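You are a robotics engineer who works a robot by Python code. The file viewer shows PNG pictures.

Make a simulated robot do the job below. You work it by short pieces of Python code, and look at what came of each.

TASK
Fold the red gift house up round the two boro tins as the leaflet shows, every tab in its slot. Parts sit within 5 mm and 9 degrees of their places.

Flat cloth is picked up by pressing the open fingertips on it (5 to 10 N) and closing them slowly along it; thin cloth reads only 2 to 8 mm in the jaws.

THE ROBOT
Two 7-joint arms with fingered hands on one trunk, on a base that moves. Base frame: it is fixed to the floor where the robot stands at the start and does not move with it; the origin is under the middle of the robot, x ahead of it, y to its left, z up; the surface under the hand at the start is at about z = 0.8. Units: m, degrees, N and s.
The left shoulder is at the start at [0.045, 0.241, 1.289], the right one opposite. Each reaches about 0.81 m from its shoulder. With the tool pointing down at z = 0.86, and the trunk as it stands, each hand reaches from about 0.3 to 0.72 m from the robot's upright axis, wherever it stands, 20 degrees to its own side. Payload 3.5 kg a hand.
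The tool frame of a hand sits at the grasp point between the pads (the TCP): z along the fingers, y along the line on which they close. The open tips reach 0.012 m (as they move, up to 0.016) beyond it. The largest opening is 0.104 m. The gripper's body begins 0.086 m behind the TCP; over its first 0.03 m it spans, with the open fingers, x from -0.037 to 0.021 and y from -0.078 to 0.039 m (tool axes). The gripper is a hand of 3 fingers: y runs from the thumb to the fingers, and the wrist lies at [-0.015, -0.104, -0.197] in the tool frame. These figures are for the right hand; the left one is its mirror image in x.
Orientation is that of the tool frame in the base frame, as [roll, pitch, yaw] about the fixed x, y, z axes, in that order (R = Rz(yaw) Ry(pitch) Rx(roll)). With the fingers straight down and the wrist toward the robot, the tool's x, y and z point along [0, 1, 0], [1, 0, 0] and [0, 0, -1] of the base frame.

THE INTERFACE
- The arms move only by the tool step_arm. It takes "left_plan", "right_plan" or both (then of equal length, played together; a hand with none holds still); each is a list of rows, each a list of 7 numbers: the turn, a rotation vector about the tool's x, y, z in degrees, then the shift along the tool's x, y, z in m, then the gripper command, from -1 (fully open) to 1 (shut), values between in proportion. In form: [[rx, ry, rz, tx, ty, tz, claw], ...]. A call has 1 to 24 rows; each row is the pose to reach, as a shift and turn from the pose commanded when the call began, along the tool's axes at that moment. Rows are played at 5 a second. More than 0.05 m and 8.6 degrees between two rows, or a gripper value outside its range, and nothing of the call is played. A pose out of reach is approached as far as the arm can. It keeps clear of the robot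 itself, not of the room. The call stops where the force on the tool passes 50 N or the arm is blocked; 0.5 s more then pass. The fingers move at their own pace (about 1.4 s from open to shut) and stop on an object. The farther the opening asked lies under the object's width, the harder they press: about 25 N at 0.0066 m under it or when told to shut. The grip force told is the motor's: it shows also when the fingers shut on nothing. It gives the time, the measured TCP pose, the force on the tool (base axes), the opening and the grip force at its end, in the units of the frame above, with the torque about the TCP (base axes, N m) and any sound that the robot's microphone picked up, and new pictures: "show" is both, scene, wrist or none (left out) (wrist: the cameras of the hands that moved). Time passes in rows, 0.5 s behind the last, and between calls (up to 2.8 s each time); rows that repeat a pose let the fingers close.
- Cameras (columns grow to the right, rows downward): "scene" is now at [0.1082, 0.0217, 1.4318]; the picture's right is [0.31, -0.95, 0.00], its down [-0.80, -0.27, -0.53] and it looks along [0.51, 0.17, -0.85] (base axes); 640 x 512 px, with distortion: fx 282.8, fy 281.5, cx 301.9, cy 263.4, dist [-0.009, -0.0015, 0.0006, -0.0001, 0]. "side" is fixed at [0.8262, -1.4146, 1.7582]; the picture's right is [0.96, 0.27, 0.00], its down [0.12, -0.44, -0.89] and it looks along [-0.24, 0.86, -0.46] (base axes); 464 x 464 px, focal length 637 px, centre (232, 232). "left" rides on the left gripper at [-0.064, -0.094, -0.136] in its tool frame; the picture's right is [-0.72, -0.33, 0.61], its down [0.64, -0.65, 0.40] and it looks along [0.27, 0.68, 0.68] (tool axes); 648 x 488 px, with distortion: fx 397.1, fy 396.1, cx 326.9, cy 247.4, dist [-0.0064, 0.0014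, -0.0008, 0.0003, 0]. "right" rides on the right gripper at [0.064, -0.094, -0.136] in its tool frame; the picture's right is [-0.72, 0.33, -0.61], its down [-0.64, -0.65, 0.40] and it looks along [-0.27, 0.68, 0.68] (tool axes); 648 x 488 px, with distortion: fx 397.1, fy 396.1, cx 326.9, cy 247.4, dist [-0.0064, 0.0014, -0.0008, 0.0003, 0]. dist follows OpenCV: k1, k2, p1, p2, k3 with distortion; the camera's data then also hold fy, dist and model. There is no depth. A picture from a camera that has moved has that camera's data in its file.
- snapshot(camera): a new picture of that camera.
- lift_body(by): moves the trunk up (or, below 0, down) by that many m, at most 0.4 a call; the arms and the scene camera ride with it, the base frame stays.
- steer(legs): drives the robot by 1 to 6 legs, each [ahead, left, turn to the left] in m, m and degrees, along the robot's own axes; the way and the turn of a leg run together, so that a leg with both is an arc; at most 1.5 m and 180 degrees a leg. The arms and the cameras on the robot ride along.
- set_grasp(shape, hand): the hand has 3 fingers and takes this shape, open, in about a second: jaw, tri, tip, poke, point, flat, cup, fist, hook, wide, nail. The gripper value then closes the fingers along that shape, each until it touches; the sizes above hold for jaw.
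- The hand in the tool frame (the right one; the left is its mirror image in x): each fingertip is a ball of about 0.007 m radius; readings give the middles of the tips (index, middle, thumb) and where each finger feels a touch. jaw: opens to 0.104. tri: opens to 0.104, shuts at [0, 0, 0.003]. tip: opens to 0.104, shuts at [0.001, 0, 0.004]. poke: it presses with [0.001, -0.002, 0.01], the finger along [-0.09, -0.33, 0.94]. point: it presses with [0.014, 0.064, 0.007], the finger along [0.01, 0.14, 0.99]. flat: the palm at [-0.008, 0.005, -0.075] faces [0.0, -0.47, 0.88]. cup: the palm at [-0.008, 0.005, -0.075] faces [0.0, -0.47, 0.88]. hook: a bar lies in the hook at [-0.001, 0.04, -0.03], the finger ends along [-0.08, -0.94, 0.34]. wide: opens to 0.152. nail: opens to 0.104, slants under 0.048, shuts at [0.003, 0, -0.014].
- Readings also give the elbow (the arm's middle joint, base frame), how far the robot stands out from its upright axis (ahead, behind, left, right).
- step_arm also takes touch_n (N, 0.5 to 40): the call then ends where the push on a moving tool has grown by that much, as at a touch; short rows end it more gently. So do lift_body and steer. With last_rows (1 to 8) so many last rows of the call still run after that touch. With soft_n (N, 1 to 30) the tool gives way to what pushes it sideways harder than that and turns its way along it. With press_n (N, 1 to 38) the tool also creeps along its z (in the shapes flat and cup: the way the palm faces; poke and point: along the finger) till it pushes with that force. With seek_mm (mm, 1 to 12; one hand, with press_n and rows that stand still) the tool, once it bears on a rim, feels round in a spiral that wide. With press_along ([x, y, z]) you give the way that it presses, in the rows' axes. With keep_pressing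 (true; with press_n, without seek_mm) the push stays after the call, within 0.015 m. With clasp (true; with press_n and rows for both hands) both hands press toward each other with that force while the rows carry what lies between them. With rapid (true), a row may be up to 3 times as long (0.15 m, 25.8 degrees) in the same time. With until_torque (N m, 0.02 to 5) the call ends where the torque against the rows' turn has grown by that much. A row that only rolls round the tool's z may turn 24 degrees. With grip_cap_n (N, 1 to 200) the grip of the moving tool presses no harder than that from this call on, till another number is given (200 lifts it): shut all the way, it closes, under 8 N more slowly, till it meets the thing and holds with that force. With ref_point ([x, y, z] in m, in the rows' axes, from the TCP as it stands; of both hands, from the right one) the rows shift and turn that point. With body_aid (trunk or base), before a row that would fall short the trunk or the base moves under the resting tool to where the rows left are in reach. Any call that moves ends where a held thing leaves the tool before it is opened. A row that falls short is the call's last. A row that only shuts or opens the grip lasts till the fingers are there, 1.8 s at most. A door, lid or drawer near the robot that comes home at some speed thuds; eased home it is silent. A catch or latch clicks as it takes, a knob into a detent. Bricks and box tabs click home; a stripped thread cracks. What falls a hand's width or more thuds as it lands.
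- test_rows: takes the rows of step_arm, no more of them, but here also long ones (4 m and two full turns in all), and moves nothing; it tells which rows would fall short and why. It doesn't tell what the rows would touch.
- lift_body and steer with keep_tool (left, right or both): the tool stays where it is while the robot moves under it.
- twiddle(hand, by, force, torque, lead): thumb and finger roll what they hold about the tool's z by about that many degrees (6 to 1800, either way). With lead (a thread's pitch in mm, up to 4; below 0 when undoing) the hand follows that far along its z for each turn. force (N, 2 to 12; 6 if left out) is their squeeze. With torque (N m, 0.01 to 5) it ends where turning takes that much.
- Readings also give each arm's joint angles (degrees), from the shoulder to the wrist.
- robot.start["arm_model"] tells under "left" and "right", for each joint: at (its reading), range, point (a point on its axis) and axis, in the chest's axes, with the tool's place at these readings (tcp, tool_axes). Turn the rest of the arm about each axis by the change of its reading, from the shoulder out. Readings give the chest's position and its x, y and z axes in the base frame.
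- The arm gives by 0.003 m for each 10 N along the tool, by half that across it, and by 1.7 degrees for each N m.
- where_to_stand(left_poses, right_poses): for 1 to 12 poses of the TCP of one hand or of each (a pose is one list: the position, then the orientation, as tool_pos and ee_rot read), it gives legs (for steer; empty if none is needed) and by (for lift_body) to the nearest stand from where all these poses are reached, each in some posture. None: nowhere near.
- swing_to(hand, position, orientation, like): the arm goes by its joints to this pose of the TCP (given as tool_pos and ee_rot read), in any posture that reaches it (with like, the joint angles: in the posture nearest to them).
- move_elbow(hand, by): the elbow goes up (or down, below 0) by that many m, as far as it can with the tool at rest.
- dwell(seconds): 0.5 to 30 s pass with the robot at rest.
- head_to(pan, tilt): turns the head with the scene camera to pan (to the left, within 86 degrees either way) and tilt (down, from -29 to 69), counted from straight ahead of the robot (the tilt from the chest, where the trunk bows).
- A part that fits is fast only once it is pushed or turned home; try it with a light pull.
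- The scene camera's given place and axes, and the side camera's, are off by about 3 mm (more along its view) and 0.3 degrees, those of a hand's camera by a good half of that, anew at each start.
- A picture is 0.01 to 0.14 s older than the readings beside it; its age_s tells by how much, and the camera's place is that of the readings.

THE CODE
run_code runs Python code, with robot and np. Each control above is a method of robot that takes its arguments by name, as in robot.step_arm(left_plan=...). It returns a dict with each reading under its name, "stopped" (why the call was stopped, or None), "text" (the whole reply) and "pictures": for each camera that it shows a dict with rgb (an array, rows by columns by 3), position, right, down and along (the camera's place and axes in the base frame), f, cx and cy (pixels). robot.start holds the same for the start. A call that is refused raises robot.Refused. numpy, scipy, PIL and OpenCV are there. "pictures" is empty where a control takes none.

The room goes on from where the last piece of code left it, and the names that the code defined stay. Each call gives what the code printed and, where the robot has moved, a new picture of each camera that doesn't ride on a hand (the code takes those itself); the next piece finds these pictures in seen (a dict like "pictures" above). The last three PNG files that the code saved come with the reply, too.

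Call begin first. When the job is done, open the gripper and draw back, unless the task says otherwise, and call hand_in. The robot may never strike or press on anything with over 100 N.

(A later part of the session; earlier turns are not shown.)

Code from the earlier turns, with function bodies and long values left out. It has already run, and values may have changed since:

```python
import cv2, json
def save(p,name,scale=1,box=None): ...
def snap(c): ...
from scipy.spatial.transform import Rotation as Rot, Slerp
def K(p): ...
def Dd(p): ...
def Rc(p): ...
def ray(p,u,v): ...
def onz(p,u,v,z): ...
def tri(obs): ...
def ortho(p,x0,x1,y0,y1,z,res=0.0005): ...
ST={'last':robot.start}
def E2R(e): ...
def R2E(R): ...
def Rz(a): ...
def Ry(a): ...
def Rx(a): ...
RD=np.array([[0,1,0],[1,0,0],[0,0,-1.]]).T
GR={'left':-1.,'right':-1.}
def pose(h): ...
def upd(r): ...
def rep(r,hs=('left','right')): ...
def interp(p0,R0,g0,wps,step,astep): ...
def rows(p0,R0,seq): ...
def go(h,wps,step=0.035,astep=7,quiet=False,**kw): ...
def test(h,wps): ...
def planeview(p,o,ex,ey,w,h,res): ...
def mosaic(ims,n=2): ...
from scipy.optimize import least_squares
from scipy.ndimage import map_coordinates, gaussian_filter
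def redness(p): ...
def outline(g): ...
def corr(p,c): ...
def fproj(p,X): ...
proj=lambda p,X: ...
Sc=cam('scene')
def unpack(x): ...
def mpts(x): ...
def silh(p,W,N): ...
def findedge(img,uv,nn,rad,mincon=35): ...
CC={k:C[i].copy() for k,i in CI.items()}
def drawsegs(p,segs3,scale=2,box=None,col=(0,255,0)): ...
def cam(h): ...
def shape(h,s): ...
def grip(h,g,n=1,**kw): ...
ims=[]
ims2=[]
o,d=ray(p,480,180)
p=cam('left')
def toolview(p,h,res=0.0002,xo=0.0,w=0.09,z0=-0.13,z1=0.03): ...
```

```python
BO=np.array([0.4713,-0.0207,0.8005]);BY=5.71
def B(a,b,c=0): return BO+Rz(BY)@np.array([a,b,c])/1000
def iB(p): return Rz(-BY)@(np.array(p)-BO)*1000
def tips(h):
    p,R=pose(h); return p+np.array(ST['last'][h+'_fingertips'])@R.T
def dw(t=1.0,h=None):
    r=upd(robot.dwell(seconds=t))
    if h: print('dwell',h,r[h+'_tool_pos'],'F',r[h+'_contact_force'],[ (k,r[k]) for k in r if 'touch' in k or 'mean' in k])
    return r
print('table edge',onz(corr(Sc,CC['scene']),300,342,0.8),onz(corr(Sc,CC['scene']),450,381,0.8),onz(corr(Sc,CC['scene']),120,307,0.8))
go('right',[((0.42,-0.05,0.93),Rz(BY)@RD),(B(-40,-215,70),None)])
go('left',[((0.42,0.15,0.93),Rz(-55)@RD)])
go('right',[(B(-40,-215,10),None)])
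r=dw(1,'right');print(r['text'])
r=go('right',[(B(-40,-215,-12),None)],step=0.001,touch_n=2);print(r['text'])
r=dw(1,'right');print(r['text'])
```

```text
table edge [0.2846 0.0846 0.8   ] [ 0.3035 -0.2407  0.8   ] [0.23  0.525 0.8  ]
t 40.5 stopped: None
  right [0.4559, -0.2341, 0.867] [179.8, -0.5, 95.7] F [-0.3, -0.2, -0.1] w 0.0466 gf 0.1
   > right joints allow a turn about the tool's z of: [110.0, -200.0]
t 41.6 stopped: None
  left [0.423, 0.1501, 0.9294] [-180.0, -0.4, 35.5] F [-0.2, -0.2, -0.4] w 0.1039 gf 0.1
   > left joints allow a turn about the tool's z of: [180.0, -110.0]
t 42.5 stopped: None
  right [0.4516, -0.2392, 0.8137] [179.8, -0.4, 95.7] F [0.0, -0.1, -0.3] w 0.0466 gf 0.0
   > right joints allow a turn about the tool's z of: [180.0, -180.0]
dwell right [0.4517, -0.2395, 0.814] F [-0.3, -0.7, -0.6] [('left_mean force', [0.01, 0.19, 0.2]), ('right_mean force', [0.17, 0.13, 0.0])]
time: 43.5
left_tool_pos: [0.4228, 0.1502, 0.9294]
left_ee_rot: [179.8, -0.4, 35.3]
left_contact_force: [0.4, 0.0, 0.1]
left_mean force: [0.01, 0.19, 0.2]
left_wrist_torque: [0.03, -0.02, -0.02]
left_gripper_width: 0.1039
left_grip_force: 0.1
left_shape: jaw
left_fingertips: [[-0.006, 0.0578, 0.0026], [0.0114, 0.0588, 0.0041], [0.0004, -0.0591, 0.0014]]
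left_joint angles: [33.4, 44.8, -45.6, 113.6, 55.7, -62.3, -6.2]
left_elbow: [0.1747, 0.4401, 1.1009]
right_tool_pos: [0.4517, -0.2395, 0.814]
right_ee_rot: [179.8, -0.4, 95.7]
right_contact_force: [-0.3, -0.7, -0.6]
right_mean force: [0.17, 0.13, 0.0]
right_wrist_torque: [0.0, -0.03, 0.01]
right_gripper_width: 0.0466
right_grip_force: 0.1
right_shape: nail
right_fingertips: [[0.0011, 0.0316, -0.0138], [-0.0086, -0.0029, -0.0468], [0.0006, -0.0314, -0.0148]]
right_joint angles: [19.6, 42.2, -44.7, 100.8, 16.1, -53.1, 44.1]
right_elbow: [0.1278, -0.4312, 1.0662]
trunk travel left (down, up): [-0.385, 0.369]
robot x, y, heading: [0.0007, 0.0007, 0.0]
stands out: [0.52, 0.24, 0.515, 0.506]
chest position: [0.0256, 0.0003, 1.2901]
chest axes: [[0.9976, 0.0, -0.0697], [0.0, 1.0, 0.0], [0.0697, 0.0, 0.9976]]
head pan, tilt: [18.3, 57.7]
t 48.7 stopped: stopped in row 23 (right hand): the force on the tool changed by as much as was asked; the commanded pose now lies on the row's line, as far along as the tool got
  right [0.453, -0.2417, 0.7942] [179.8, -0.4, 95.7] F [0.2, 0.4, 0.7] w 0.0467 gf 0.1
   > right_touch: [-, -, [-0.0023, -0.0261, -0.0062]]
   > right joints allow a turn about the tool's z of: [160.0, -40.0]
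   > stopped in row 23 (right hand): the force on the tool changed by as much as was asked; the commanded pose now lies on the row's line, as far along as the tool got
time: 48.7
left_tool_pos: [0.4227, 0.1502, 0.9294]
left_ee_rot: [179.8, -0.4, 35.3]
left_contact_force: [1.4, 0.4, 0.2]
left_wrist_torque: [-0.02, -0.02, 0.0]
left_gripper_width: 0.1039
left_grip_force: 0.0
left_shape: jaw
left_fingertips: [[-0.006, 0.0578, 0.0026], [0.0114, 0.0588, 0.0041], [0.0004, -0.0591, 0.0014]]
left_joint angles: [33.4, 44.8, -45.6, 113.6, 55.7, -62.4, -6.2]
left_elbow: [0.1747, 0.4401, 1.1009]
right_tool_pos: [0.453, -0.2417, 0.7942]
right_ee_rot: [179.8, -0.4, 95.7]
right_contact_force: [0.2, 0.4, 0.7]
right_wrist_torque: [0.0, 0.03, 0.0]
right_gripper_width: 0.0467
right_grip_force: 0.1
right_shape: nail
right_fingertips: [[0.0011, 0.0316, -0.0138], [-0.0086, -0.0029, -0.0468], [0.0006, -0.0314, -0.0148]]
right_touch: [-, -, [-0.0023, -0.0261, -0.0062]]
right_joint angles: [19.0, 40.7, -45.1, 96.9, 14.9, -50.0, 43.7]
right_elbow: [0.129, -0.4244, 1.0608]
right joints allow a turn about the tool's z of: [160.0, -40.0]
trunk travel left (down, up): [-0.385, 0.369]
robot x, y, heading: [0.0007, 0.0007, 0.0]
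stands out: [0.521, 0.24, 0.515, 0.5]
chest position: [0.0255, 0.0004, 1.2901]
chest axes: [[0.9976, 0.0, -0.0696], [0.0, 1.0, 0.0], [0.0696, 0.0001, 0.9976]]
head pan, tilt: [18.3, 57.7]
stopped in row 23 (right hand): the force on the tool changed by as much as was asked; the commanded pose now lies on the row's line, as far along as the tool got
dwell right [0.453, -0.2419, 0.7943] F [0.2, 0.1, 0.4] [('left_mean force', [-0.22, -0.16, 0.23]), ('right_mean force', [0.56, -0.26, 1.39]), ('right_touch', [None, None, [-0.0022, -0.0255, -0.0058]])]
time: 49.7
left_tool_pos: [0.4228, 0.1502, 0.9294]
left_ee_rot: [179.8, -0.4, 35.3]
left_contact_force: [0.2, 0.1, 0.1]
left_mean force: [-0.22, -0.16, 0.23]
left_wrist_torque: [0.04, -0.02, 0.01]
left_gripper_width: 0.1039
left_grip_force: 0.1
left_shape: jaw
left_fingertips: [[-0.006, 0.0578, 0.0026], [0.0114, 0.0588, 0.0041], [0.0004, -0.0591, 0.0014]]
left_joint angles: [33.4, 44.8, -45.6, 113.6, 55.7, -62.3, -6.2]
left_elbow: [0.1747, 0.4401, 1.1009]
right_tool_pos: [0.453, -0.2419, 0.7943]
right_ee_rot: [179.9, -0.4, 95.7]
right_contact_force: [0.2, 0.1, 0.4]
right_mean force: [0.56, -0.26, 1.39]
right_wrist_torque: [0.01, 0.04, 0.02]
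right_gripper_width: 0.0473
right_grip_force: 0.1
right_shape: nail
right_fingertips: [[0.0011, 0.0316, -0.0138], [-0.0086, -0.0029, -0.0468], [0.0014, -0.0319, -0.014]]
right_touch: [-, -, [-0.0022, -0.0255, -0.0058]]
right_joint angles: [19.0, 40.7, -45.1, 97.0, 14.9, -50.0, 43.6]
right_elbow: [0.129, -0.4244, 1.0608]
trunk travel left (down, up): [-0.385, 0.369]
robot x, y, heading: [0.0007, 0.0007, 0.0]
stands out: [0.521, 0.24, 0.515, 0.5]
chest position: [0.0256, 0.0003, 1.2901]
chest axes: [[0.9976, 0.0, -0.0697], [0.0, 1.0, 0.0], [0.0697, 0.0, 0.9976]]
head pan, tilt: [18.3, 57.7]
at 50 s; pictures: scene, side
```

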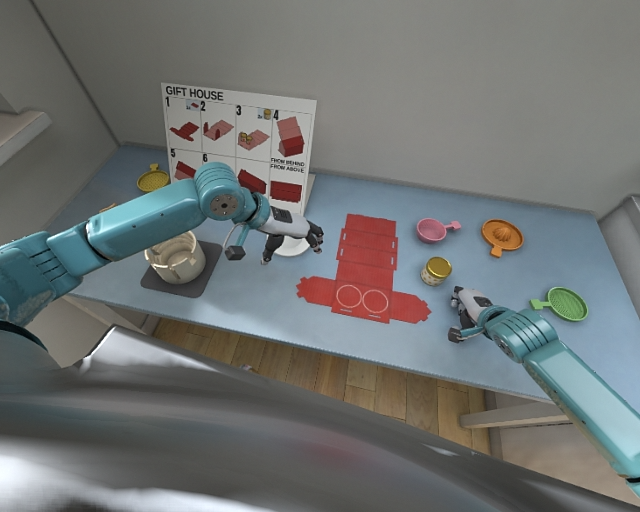

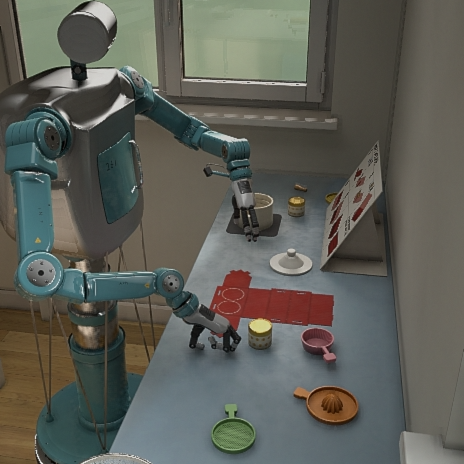

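```python
CM={h:pose(h) for h in('left','right')}
def sync(h): CM[h]=pose(h)
def after(h,r,p0,R0,ch,kw):
    GR[h]=ch[-1][2]
    if r['stopped']:
        pm,Rm=pose(h);best=None;prev=(p0,R0)
        for p,R,g in ch:
            for t in np.linspace(0,1,11):
                q=prev[0]+(p-prev[0])*t;Q=prev[1]@Rot.from_rotvec(Rot.from_matrix(prev[1].T@R).as_rotvec()*t).as_matrix()
                e=np.linalg.norm(q-pm)+0.05*Rot.from_matrix(Q.T@Rm).magnitude()
                if best is None or e<best[0]: best=(e,q,Q,g)
            prev=(p,R)
        CM[h]=(best[1],best[2]);GR[h]=best[3]
    else:
        CM[h]=(ch[-1][0],ch[-1][1])
    if 'press_n' in kw:
        pm,Rm=pose(h);z=CM[h][1]@np.array(kw.get('press_along',[0,0,1.]));CM[h]=(CM[h][0]+z*((pm-CM[h][0])@z+0.0003*kw['press_n']),CM[h][1])
def rep(r,hs=('left','right')):
    if isinstance(hs,str): hs=(hs,)
    if r.get('stopped'): print('STOP:',r.get('stopped'))
    for h in hs:
        pm,Rm=pose(h)
        print(f" t={r.get('time')} {h} B={np.round(iB(pm),1)} err={np.round(Rz(-BY)@(pm-CM[h][0])*1000,1)} aerr={np.degrees(Rot.from_matrix(CM[h][1].T@Rm).magnitude()):.1f} F={r.get(h+'_mean force',r[h+'_contact_force'])} w={r[h+'_gripper_width']} gf={r[h+'_grip_force']} touch={r.get(h+'_touch')}")
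    for l in r['text'].split('\n'):
        k=l.split(':')[0]
        if not any(s in k for s in ['time','tool_pos','ee_rot','contact_force','wrist_torque','gripper_width','grip_force','_shape','fingertips','joint angles','_elbow','trunk travel','robot x','stands out','chest','head pan','joints allow','_touch','mean force','stopped in']) and l.strip(): print('   >',l)
def play(seqs,quiet=False,**kw):
    n=max(len(s) for s in seqs.values());seqs={h:list(s)+[s[-1]]*(n-len(s)) for h,s in seqs.items()}
    for i in range(0,n,24):
        base={h:CM[h] for h in seqs}
        r=upd(robot.step_arm(**{h+'_plan':rows(*base[h],s[i:i+24]) for h,s in seqs.items()},**kw))
        for h,s in seqs.items(): after(h,r,*base[h],s[i:i+24],kw)
        if r['stopped']: break
    if not quiet or r['stopped']: rep(r,tuple(seqs))
    return r
def go(h,wps,step=0.03,astep=6,quiet=False,hold=0,**kw):
    seq=interp(*CM[h],GR[h],wps,step,astep);seq+=[seq[-1]]*hold
    return play({h:seq},quiet,**kw)
def test(h,wps):
    p0,R0=CM[h]; seq=interp(p0,R0,GR[h],wps,10,1000)
    r=robot.test_rows(**{h+'_plan':rows(p0,R0,seq)}); print(r['text']); return r
def dw(t=1.0,h=None):
    r=upd(robot.dwell(seconds=t))
    if h: rep(r,h)
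    return r
RB=Rz(BY)@RD
go('right',[(B(-40,-215,20),RB)]);dw(1,'right');dw(2,'right')
go('right',[(B(-40,-150,20),RB)]);dw(1,'right');dw(2,'right')
go('right',[(B(-40,-110,10),RB)],step=0.01,hold=2);dw(1,'right')
```

```text
t=50.4 right B=[ -41.2 -215.4   20.3] err=[-1.2 -0.4  0.3] aerr=0.2 F=[-0.1, -0.4, 0.0] w=0.0473 gf=0.1 touch=None
 t=51.4 right B=[ -41.3 -214.9   20.2] err=[-1.3  0.1  0.2] aerr=0.3 F=[-0.05, -0.17, -0.17] w=0.0472 gf=0.1 touch=None
 t=53.4 right B=[ -41.3 -215.    20.2] err=[-1.3  0.   0.2] aerr=0.3 F=[0.04, -0.07, -0.07] w=0.0472 gf=0.1 touch=None
 t=54.6 right B=[ -40.3 -150.8   21.5] err=[-0.3 -0.8  1.5] aerr=0.3 F=[-0.6, 0.1, -0.6] w=0.0472 gf=0.1 touch=None
 t=55.6 right B=[ -40.3 -151.1   21.5] err=[-0.3 -1.1  1.5] aerr=0.3 F=[0.22, 0.18, -0.11] w=0.0472 gf=0.1 touch=None
 t=57.6 right B=[ -40.3 -151.    21.5] err=[-0.3 -1.   1.5] aerr=0.3 F=[0.12, -0.06, 0.09] w=0.0472 gf=0.0 touch=None
 t=59.0 right B=[ -39.6 -110.9    9.3] err=[ 0.4 -0.9 -0.7] aerr=0.3 F=[0.05, -0.11, -0.19] w=0.0472 gf=0.0 touch=None
 t=60.0 right B=[ -39.7 -111.     9.3] err=[ 0.3 -1.  -0.7] aerr=0.3 F=[0.02, -0.24, -0.01] w=0.0472 gf=0.0 touch=None
at 60 s; pictures: scene, side
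```

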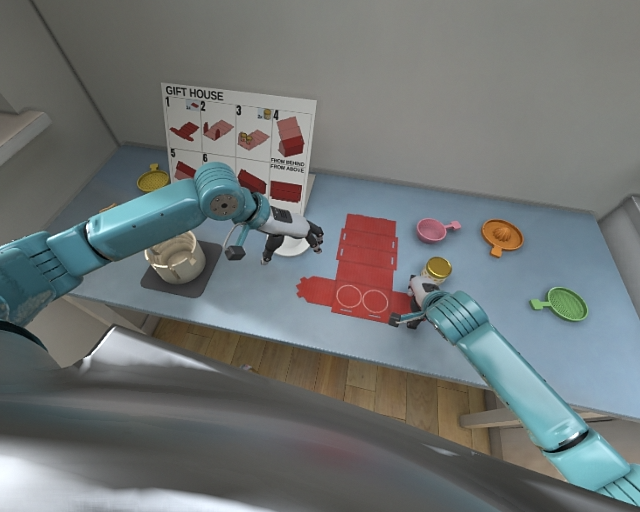

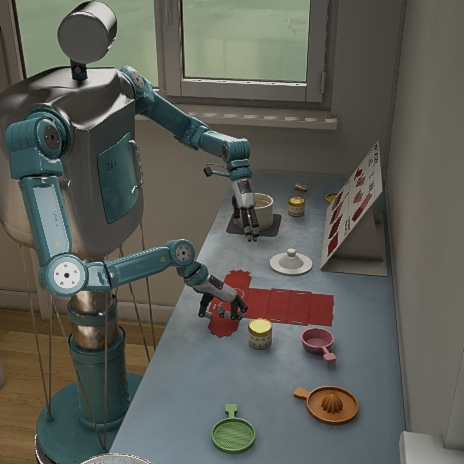

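```python
r=go('right',[(B(-38,-110,-10),None)],step=0.001,touch_n=2);dw(1,'right')
go('right',[(B(-38,-110,20),None),(B(-38,-160,30),None)])
grip('left',0.0)
test('left',[(B(-40,15,30),Rz(BY-70)@RD)])
test('left',[(B(-40,15,30),Rz(BY-90)@RD)])
```

```text
STOP: stopped in row 18 (right hand): the force on the tool changed by as much as was asked; the commanded pose now lies on the row's line, as far along as the tool got
 t=64.2 right B=[ -39.2 -109.4   -3.8] err=[-0.6  0.6 -0.1] aerr=0.3 F=[-1.3, 0.5, 0.2] w=0.047 gf=0.0 touch=None
 t=65.2 right B=[ -39.2 -109.4   -3.8] err=[-0.6  0.6 -0.1] aerr=0.3 F=[0.04, 0.16, 0.15] w=0.047 gf=0.1 touch=None
 t=66.2 right B=[ -38.3 -159.9   28.5] err=[-0.3  0.1 -1.5] aerr=0.4 F=[-0.1, -0.4, -0.3] w=0.047 gf=0.0 touch=None
left g 0.0 [[-0.0074, 0.0324, 0.0041], [0.0111, 0.0335, 0.0041], [0.0002, -0.0326, 0.0032]] 0.0509 0.0 None
every row is in reach
left fingertips at the last pose, as now bent (base frame): [[0.438, -0.041, 0.827], [0.454, -0.035, 0.827], [0.415, 0.02, 0.828]]
every row is in reach
left fingertips at the last pose, as now bent (base frame): [[0.427, -0.042, 0.827], [0.444, -0.042, 0.827], [0.426, 0.023, 0.828]]
at 68 s; pictures: scene, side
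```

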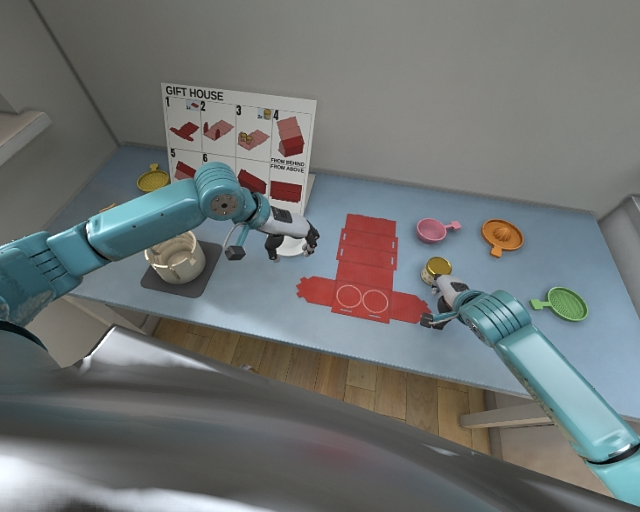

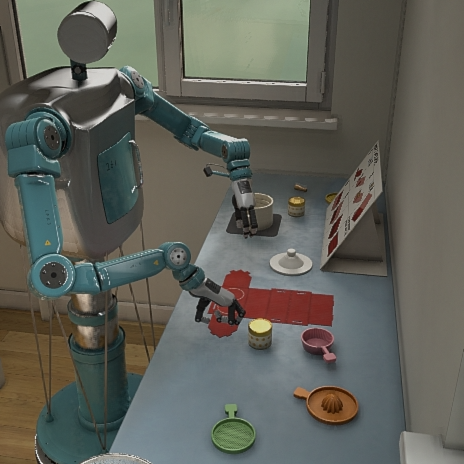

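```python
RLh=Rz(BY-70)@RD
grip('left',0.15)
go('left',[(B(-40,80,90),RLh),(B(-42,30,22),RLh)])
r=go('left',[(B(-42,30,5),RLh)],step=0.002,touch_n=3)
r=go('left',[(None,None)],hold=5,press_n=8,keep_pressing=True)
NT=np.array([0.001,-0.026,-0.0058])
Rn=Rz(BY+45)@Ry(-4)@RD
dirn=Rz(BY+45)@np.array([1,0,0.])
E=B(-44.1,-159.6,-0.5)
go('right',[(E-dirn*0.009+[0,0,0.03]-Rn@NT,Rn),(E-dirn*0.009+[0,0,0.008]-Rn@NT,Rn)],step=0.015,hold=1)
r=go('right',[(E-dirn*0.009+[0,0,-0.005]-Rn@NT,Rn)],step=0.001,touch_n=2.5);dw(1,('left','right'))
p,R=pose('right');print('nail',iB(p+R@NT))
save(cam('left'),'l.png',1.6);save(cam('right'),'r.png',1.6)
```

```text
left g 0.15 [[-0.0054, 0.0295, 0.0049], [0.0107, 0.0288, 0.0036], [0.0, -0.03, 0.0032]] 0.044 0.0 None
 t=70.4 left B=[-43.3  27.6  23. ] err=[-1.3 -2.4  1. ] aerr=0.3 F=[0.5, -0.5, 0.4] w=0.0443 gf=0.1 touch=None
STOP: stopped in row 7 (left hand): the force on the tool changed by as much as was asked; the commanded pose now lies on the row's line, as far along as the tool got
 t=72.4 left B=[-42.2  29.3  13.3] err=[-0.2 -0.7 -0. ] aerr=0.2 F=[-1.1, -0.2, 0.3] w=0.0447 gf=0.0 touch=[None, [0.0064, 0.0276, 0.0123], None]
 t=74.2 left B=[-42.2  28.2  13.3] err=[-0.2 -1.8  2.4] aerr=0.3 F=[-0.89, 1.1, 7.25] w=0.0438 gf=0.1 touch=[[-0.0101, 0.0305, 0.0123], [0.0071, 0.0273, 0.0121], [-0.0042, -0.0335, 0.0118]]
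   > left_still pressing with: 8
 t=76.9 right B=[ -33.5 -147.2    1.8] err=[-2.4  0.8 -1.7] aerr=0.5 F=[0.7, 0.7, 0.3] w=0.0469 gf=0.0 touch=None
   > left_still pressing with: 8
STOP: stopped in row 9 (right hand): the force on the tool changed by as much as was asked; the commanded pose now lies on the row's line, as far along as the tool got
 t=79.1 right B=[ -32.4 -148.    -4.1] err=[-1.3  0.  -0. ] aerr=0.5 F=[1.7, 0.4, 0.4] w=0.0473 gf=0.1 touch=None
   > left_still pressing with: 8
 t=80.1 left B=[-42.7  28.   13.1] err=[-0.7 -2.   2.2] aerr=0.2 F=[0.33, -0.21, 7.45] w=0.046 gf=0.2 touch=[[-0.0098, 0.0308, 0.0116], [0.0064, 0.0278, 0.0125], [-0.0032, -0.0337, 0.0119]]
 t=80.1 right B=[ -32.5 -148.1   -4.1] err=[-1.4 -0.1 -0. ] aerr=0.5 F=[0.02, -0.13, 0.3] w=0.0473 gf=0.1 touch=None
   > left_still pressing with: 8
nail [ -51.7238 -166.093     0.0542]
at 80 s; pictures: scene, side, l.png, r.png
```

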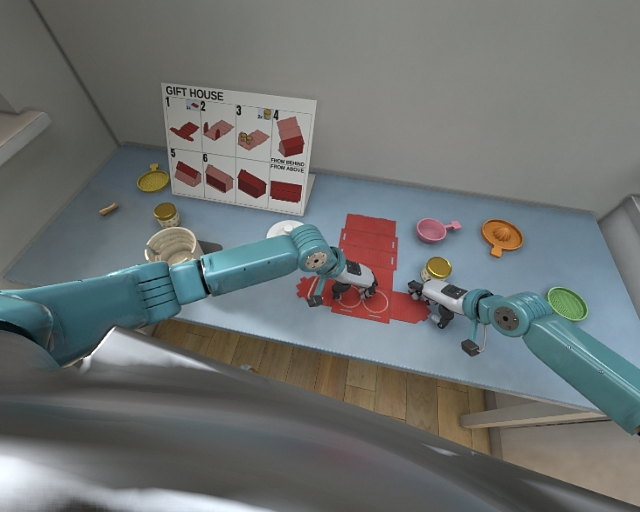

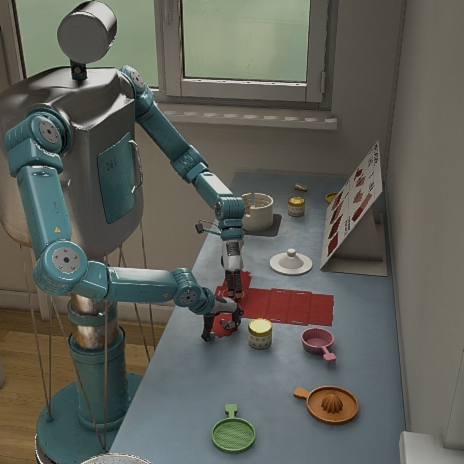

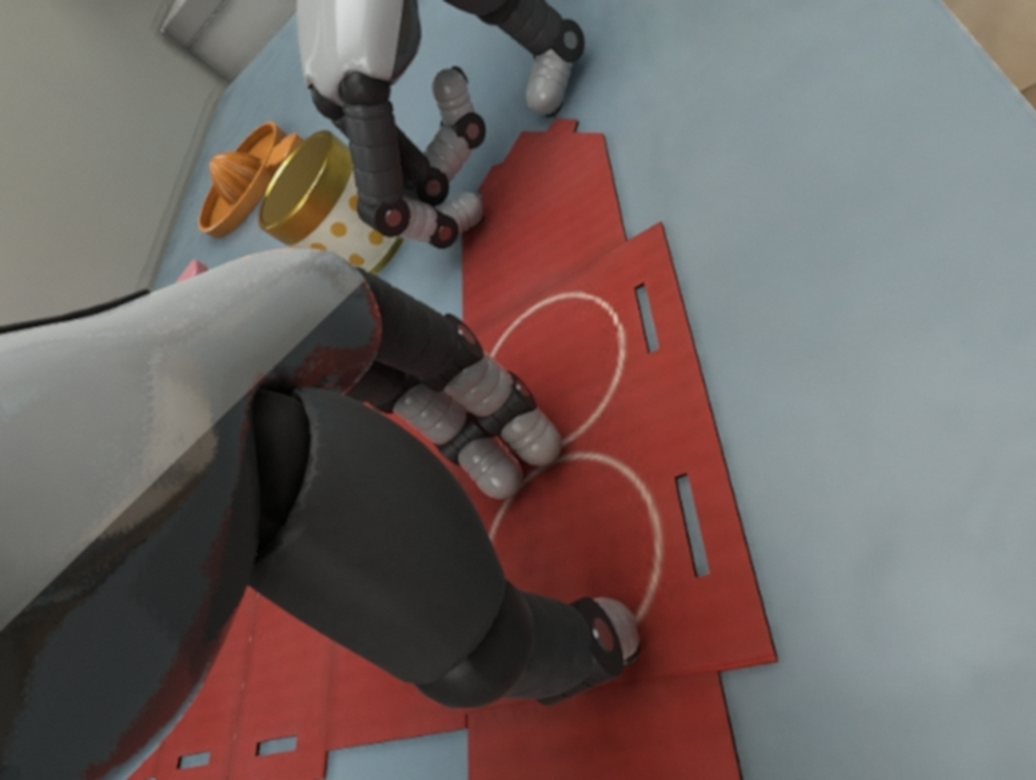

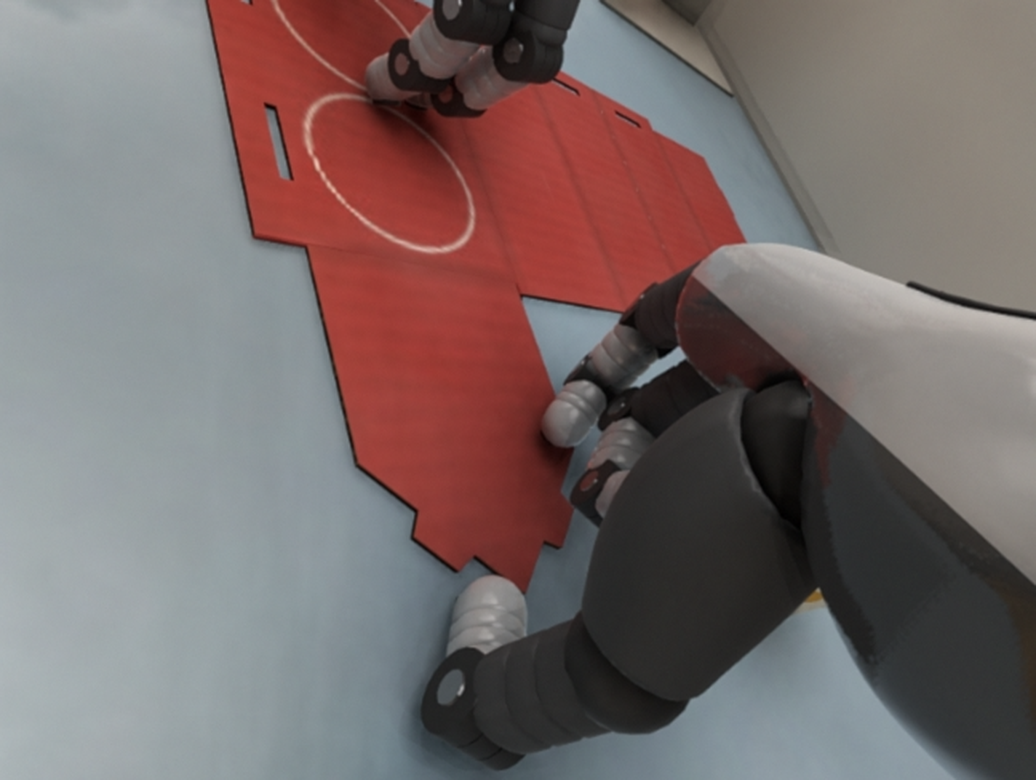

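```python
def nail(h='right'):
    p,R=pose(h);return np.round(iB(p+R@NT),1)
def rel(h,d,**kw): return go(h,[(CM[h][0]+np.array(d),None)],**kw)
rel('right',[0,0,-0.0012],hold=3);print(nail())
for i in range(6):
    rel('right',dirn*0.002,step=0.001,hold=3);print(nail(),ST['last']['right_fingertips'][2])
save(cam('left'),'l.png',4,(250,0,450,150));save(cam('right'),'r.png',4,(200,280,420,440))
```

```text
t=81.0 right B=[ -32.7 -148.2   -4.4] err=[-1.6 -0.1  0.9] aerr=0.5 F=[0.24, -0.15, 0.89] w=0.0464 gf=0.0 touch=[None, None, [-0.0036, -0.0261, -0.007]]
   > left_still pressing with: 8
[ -51.9 -166.2   -0.2]
 t=82.1 right B=[ -30.7 -146.4   -4. ] err=[-1.   0.3  1.3] aerr=0.5 F=[-0.27, -0.27, 2.42] w=0.0464 gf=0.1 touch=[None, None, [-0.0017, -0.0257, -0.007]]
   > left_still pressing with: 8
[ -50.  -164.3    0.2] [0.0012, -0.0314, -0.0152]
 t=83.6 right B=[ -29.8 -144.2   -4.8] err=[-1.5  1.1  0.5] aerr=0.5 F=[-0.48, -0.56, 2.57] w=0.0463 gf=0.0 touch=[None, None, [-0.0015, -0.0257, -0.0053]]
   > left_still pressing with: 8
[ -49.1 -162.1   -0.6] [0.0003, -0.0309, -0.0152]
 t=85.0 right B=[ -29.  -143.    -5.6] err=[-2.1  0.8 -0.3] aerr=0.6 F=[0.15, -1.73, 1.94] w=0.0472 gf=0.0 touch=[None, None, [-0.0011, -0.0274, -0.0054]]
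   > left_still pressing with: 8
[ -48.2 -161.    -1.4] [0.0014, -0.0327, -0.0141]
 t=86.4 right B=[ -26.6 -142.2   -4.7] err=[-1.1  0.2  0.6] aerr=0.5 F=[-0.09, -0.63, 2.4] w=0.0467 gf=0.1 touch=[None, None, [-0.0014, -0.0264, -0.0062]]
   > left_still pressing with: 8
[ -45.8 -160.1   -0.5] [0.0016, -0.0307, -0.0153]
 t=87.8 right B=[ -26.1 -140.3   -3.5] err=[-2.   0.7  1.8] aerr=0.5 F=[-1.07, -1.61, 2.3] w=0.0477 gf=0.1 touch=[None, None, [-0.0009, -0.0252, -0.0064]]
   > left_still pressing with: 8
[ -45.3 -158.3    0.7] [0.0011, -0.0315, -0.0131]
 t=89.3 right B=[ -24.7 -139.4   -5.2] err=[-2.   0.1  0.1] aerr=0.5 F=[-0.95, -2.92, 2.53] w=0.0474 gf=0.1 touch=[None, None, [-0.0013, -0.0267, -0.006]]
   > left_still pressing with: 8
[ -43.9 -157.4   -1. ] [0.0009, -0.0324, -0.0139]
at 89 s; pictures: scene, side, l.png, r.png
```

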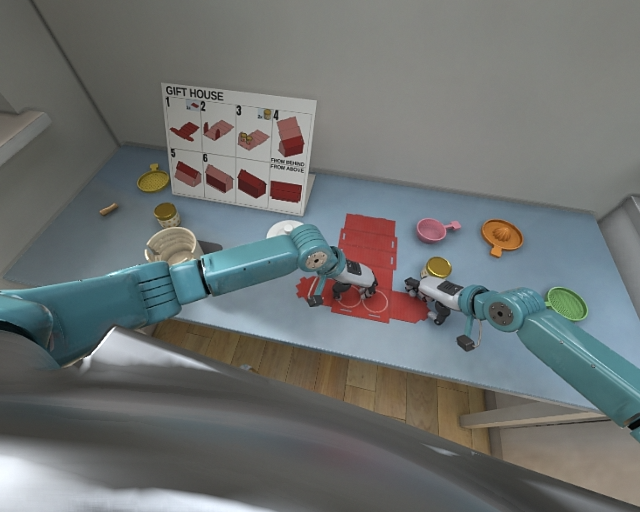

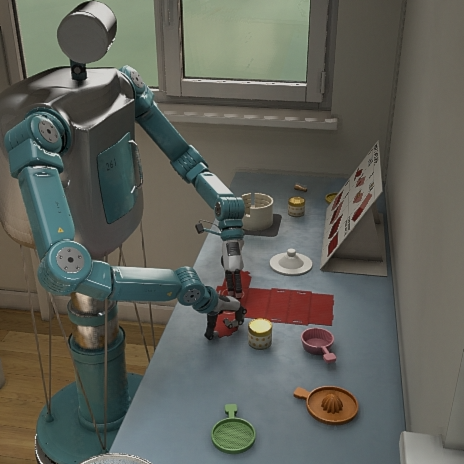

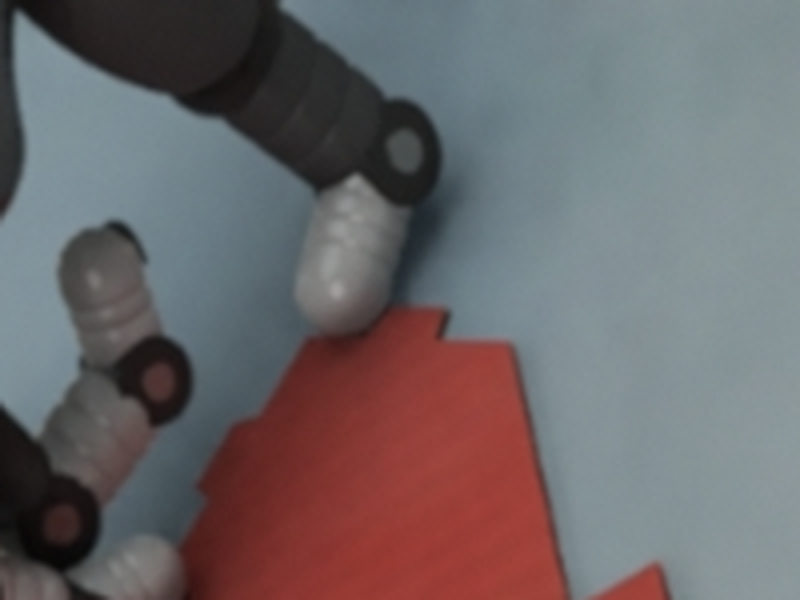

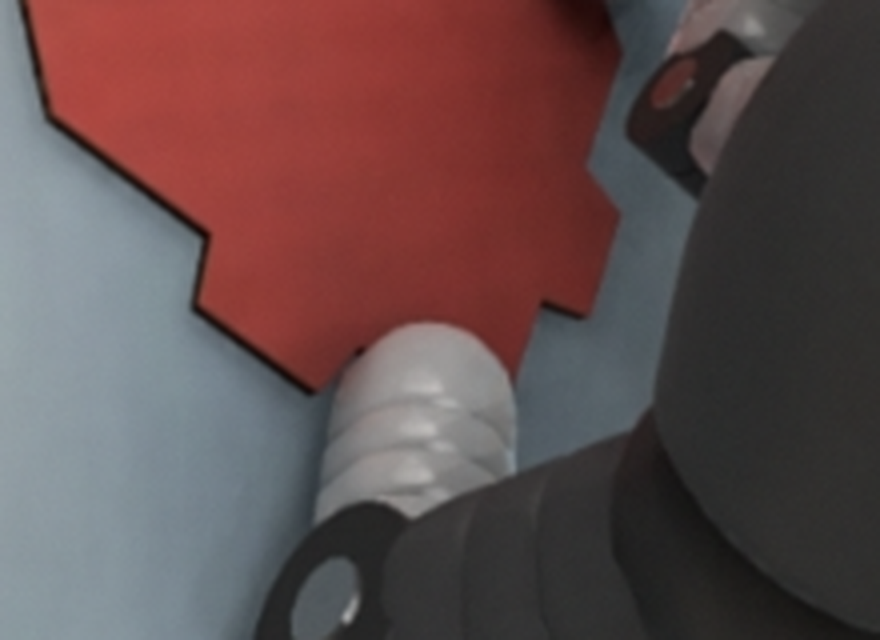

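```python
def arcseq(h,pt_tool,hp,axis,ths,k,start=None,g=None):
    p0,R0=start or CM[h];q0=p0+R0@pt_tool;seq=[]
    for t in ths:
        Q=Rot.from_rotvec(axis*np.radians(t)).as_matrix();R=Rot.from_rotvec(axis*np.radians(t*k)).as_matrix()@R0
        seq.append((hp+Q@(q0-hp)-R@pt_tool,R,GR[h] if g is None else g))
    return seq
AX=Rz(BY)@np.array([1,0,0.]);BX=Rz(BY)@np.array([0,1,0.])
st=CM['right']
play({'right':arcseq('right',NT,B(-38,-68.2,1),-AX,list(range(1,11))+[10,10],0.6,st)});print(nail())
save(cam('left'),'l.png',3,(230,0,480,200));save(cam('right'),'r.png',3,(130,150,420,440))
```

```text
t=92.1 right B=[ -24.9 -139.6    7.3] err=[-2.3 -0.5 -1.1] aerr=0.2 F=[0.64, -1.95, -0.2] w=0.047 gf=0.0 touch=[None, None, [0.0016, -0.0272, -0.0064]]
   > left_still pressing with: 8
[ -44.2 -157.1   13.1]
at 92 s; pictures: scene, side, l.png, r.png
```

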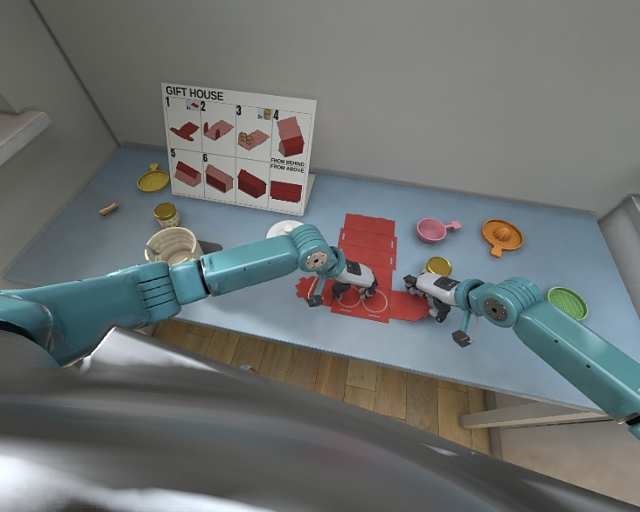

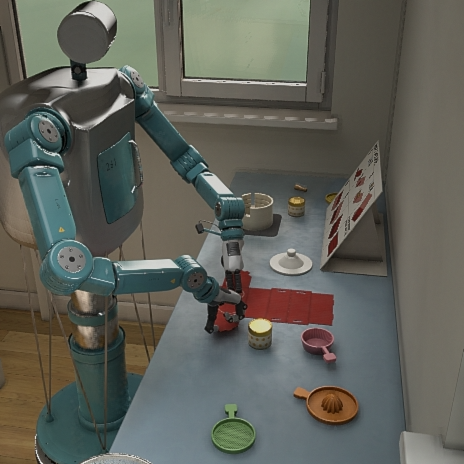

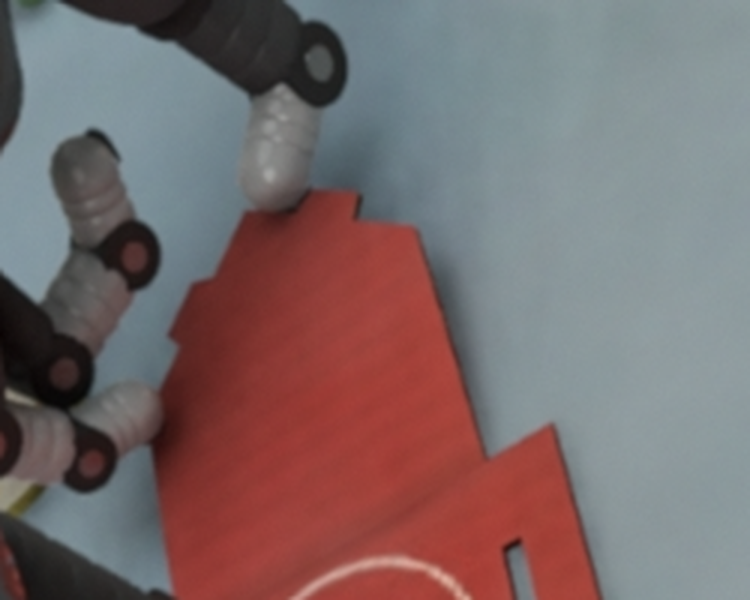

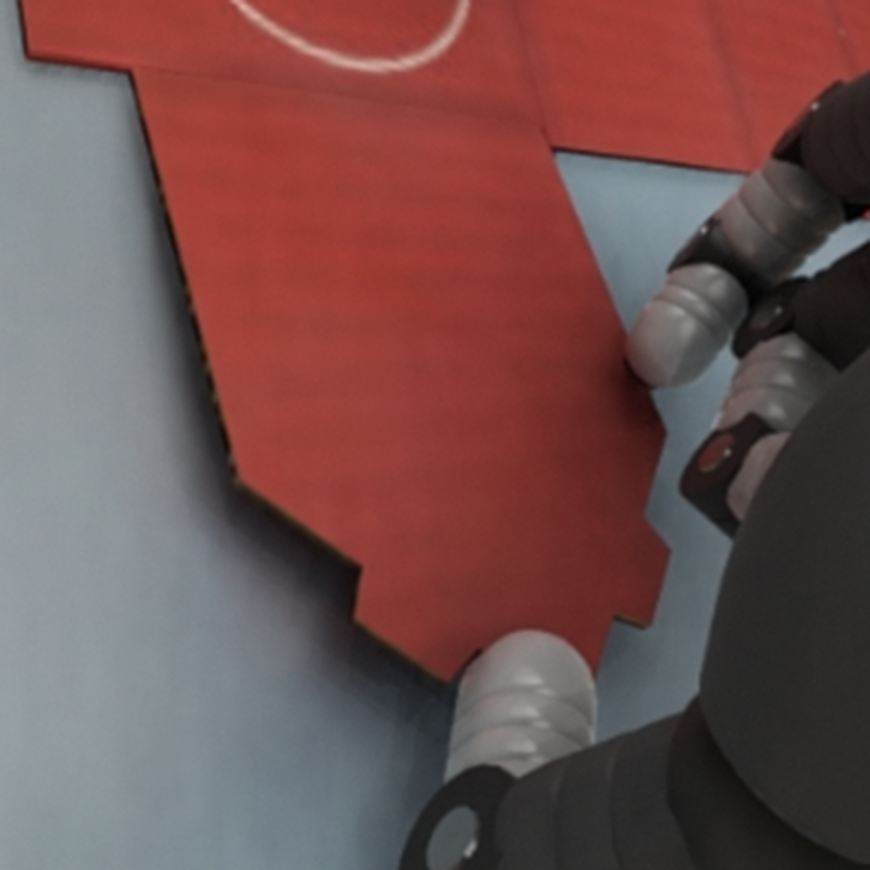

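```python
play({'right':arcseq('right',NT,B(-38,-68.2,1),-AX,list(range(12,29,2))+[28,28],0.6,st)});print(nail())
play({'right':arcseq('right',NT,B(-38,-68.2,1),-AX,list(range(30,47,2))+[46,46],0.6,st)});print(nail())
save(cam('left'),'l.png',1.6);save(cam('right'),'r.png',1.6)
```

```text
t=94.5 right B=[ -23.6 -129.7   31.2] err=[-1.   2.4 -0.7] aerr=0.2 F=[-0.01, 0.06, -0.08] w=0.0466 gf=0.0 touch=None
   > left_still pressing with: 8
[ -42.9 -145.7   40.2]
 t=97.2 right B=[ -24.4 -116.    51.1] err=[-1.7  1.9 -0.7] aerr=0.2 F=[-0.06, 0.19, 0.04] w=0.0466 gf=0.1 touch=None
   > left_still pressing with: 8
[ -43.7 -130.    62.9]
at 97 s; pictures: scene, side, l.png, r.png
```

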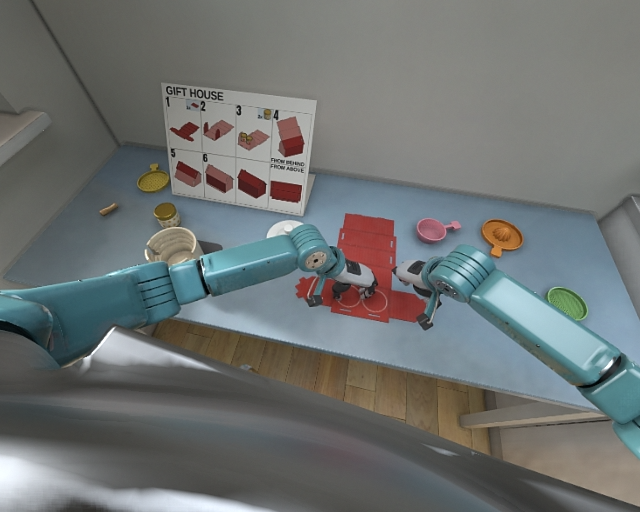

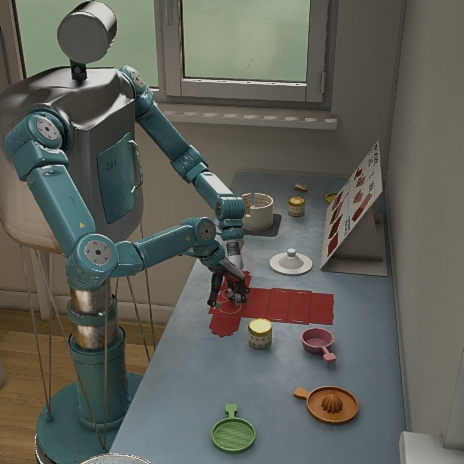

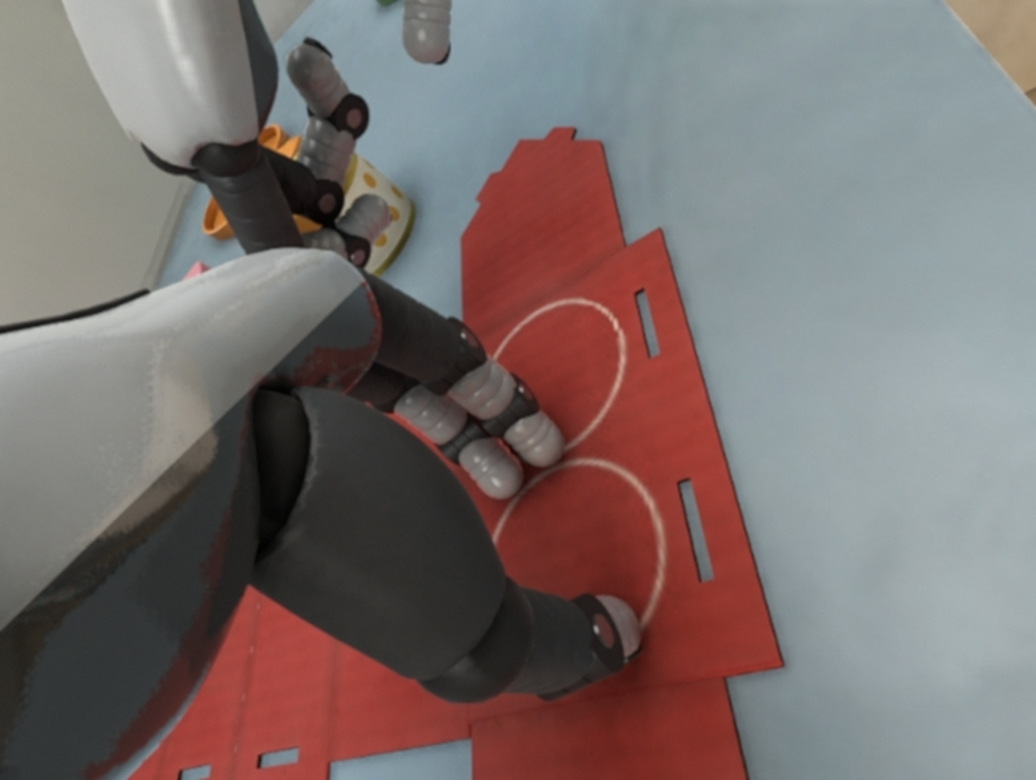

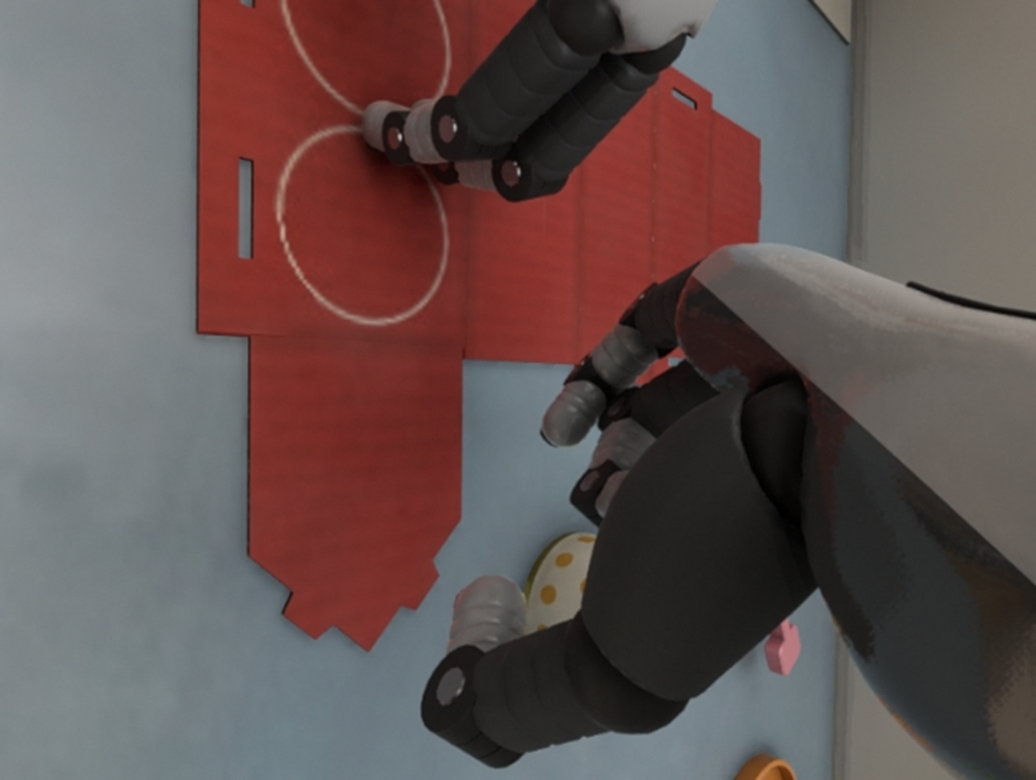

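```python
GH=68.2;H1=62.5;LR=55.3;HF=60.0;T=1.8
def gable_poly(th):
    A=np.array([-74.9,60.6]);P=np.array([-37.7,97.9]);Bq=np.array([-0.5,60.6])
    d1=(P-A)/np.linalg.norm(P-A);n1=np.array([-d1[1],d1[0]]);d2=(P-Bq)/np.linalg.norm(P-Bq);n2=np.array([d2[1],-d2[0]]);t0,t1=19.1,34.4
    return np.array([(-74.9,0),A,A+d1*t0,A+d1*t0+n1*th,A+d1*t1+n1*th,A+d1*t1,P,Bq+d2*t1,Bq+d2*t1+n2*th,Bq+d2*t0+n2*th,Bq+d2*t0,Bq,(-0.5,0)])
def rect(a0,a1,b0,b1): return np.array([(a0,b0),(a0,b1),(a1,b1),(a1,b0)],float)
def sym(a0,a1,b0,b1): return [rect(a0,a1,b0,b1)[::-1],rect(a0,a1,-b1,-b0)[::-1]]
PAN={'floor':[rect(-88.3,0,-GH,GH)]+sym(-78.6,-74.5,20.3,47.5),
 'gL':[gable_poly(10.2)],'gR':[(gable_poly(6.0)*[1,-1])[::-1]],
 'back':[rect(0,H1,-71.6,71.6)],'r1':[rect(0,LR,-79.6,79.6)]+sym(15.6,40.4,65.3,70.4),'r2':[rect(0,LR,-79.6,79.6)]+sym(15.5,40.4,65.3,70.4),
 'front':[np.array([(0,-71.5),(0,71.5),(HF,71.5),(HF,45),(HF+2.4,45),(HF+2.4,23),(HF,23),(HF,-23),(HF+2.4,-23),(HF+2.4,-45),(HF,-45),(HF,-71.5)],float)]}
KEYS=['x','y','yaw','gL','gR','h1','h2','h3','h4','z','roll','pitch']
M=dict(x=471.3,y=-20.7,yaw=5.71,gL=0,gR=0,h1=0,h2=0,h3=0,h4=0,z=0,roll=0,pitch=0)
def frames(M):
    R=Rz(M['yaw'])@Ry(M['pitch'])@Rx(M['roll']);o=np.array([M['x'],M['y'],800+T/2+M['z']]);F={'floor':(o,R)}
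    F['gL']=(o+R@[0,GH,0],R@Rx(M['gL']));F['gR']=(o+R@[0,-GH,0],R@Rx(-M['gR']))
    for n,k,Ln in[('back','h1',H1),('r1','h2',LR),('r2','h3',LR),('front','h4',HF)]:
        R=R@Ry(-M[k]);F[n]=(o,R);o=o+R@[Ln,0,0]
    return F
def PP(n,a,b,c=0,m=None):
    o,R=frames(m or M)[n];return (o+R@np.array([a,b,c]))/1000
def msegs(M,c=T/2):
    F=frames(M);out=[]
    for n,ps in PAN.items():
        o,R=F[n]
        for q in ps:
            W=(np.c_[q,np.full(len(q),c)]@R.T+o)/1000;out+=[(W[i],W[(i+1)%len(W)]) for i in range(len(W))]
    return out
SMP={}
for n,ps in PAN.items():
    l=[]
    for q in ps:
        for i in range(len(q)):
            a,b=q[i],q[(i+1)%len(q)];Ls=np.linalg.norm(b-a)
            if Ls<4: continue
            d=(b-a)/Ls;k=max(1,int(Ls/3.5))
            for t in (np.arange(k)+.5)/k: l.append(np.r_[a+(b-a)*t,d])
    SMP[n]=np.array(l)
def msamp(M,campos):
    F=frames(M);Ws=[];Ns=[];Ds=[];nm=[]
    for n,s in SMP.items():
        o,R=F[n];z=np.zeros(len(s));W=(np.c_[s[:,:2],z]@R.T+o)/1000;D=np.c_[s[:,2:],z]@R.T;N=np.c_[-s[:,3],s[:,2],z]@R.T
        v=campos-W;W=W-R[:,2]*(np.sign((v*N).sum(1))*np.sign(v@R[:,2])*T/2000)[:,None]
        Ws.append(W);Ns.append(N);Ds.append(D);nm+=[n]*len(s)
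    return np.concatenate(Ws),np.concatenate(Ns),np.concatenate(Ds),np.array(nm)
def chroma(p):
    f=gaussian_filter(p['rgb'].astype(float),(0.5,0.5,0));return 220*np.clip((f[...,0]-np.maximum(f[...,1],f[...,2]))/(f.sum(2)+25),-0.05,0.33)
def fit(ps,keys,M0=None,rads=(10,6,4,3),verbose=True):
    m=dict(M0 or M);ims=[chroma(p) for p in ps];x=np.array([m[k] for k in keys],float);x0=x.copy()
    for rad in rads:
        obs=[]
        for p,im in zip(ps,ims):
            W,N,D,nm=msamp(m,p['position']);uv=fproj(p,W);d=fproj(p,W+D*1e-3)-uv;d/=np.linalg.norm(d,axis=1)[:,None]+1e-9;nn=np.stack([-d[:,1],d[:,0]],1);nn*=np.sign(((fproj(p,W+N*1e-3)-uv)*nn).sum(1))[:,None]
            rr=max(2.5,rad*(1 if 'hand' in p else 0.5));e,ok=findedge(im,uv,nn,rr,20);ok&=((W-p['position'])@p['along'])>0.03;obs.append((e,nn,ok))
        def res(x):
            mm=dict(m);mm.update(zip(keys,x));o=[(x-x0)*0.02]
            for p,(e,nn,ok) in zip(ps,obs): o.append(((fproj(p,msamp(mm,p['position'])[0])-e)*nn).sum(1)[ok])
            return np.concatenate(o)
        s=least_squares(res,x,loss='cauchy',f_scale=max(0.8,rad/4),max_nfev=20);x=s.x;m.update(zip(keys,map(float,x)))
    if verbose: print('fit',{k:round(m[k],1) for k in keys},'med',round(float(np.median(np.abs(s.fun))),2),{n:int(sum((o[2]&(nm==n)).sum() for o in obs)) for n in PAN})
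    return m
def setB():
    global BO,BY,AX,BX,RB
    BO=np.array([M['x']/1000,M['y']/1000,0.8005]);BY=M['yaw'];AX=Rz(BY)@np.array([1,0,0.]);BX=Rz(BY)@np.array([0,1,0.]);RB=Rz(BY)@RD
def show(p,name,scale=1.6,box=None,m=None): save(drawsegs(p,msegs(m or M),scale,box),name)
pl,pr=cam('left'),cam('right')
ALL=['x','y','yaw','gL','gR','h1','h2','h3','h4']
fit([pl],['x','y','yaw','gR']);fit([pr],['x','y','yaw','gR']);M=fit([pl,pr],['x','y','yaw','gR'])
show(pl,'l.png');show(pr,'r.png');dw(1,'left')
```

```text
fit {'x': 472.3, 'y': -17.3, 'yaw': 6.5, 'gR': -0.0} med 0.15 {'floor': 78, 'gL': 7, 'gR': 61, 'back': 18, 'r1': 15, 'r2': 8, 'front': 1}
fit {'x': 472.5, 'y': -19.1, 'yaw': 6.5, 'gR': -0.1} med 0.18 {'floor': 46, 'gL': 0, 'gR': 64, 'back': 17, 'r1': 3, 'r2': 39, 'front': 36}
fit {'x': 472.5, 'y': -19.1, 'yaw': 6.6, 'gR': -0.6} med 0.16 {'floor': 111, 'gL': 9, 'gR': 124, 'back': 18, 'r1': 6, 'r2': 42, 'front': 37}
 t=98.2 left B=[-42.1  27.8  13. ] err=[-0.1 -2.2  2.1] aerr=0.1 F=[0.35, 0.31, 6.87] w=0.0455 gf=0.1 touch=[[-0.0099, 0.0302, 0.0119], [0.0069, 0.028, 0.0113], [-0.004, -0.0335, 0.011]]
   > left_still pressing with: 8
at 98 s; pictures: scene, side, l.png, r.png
```

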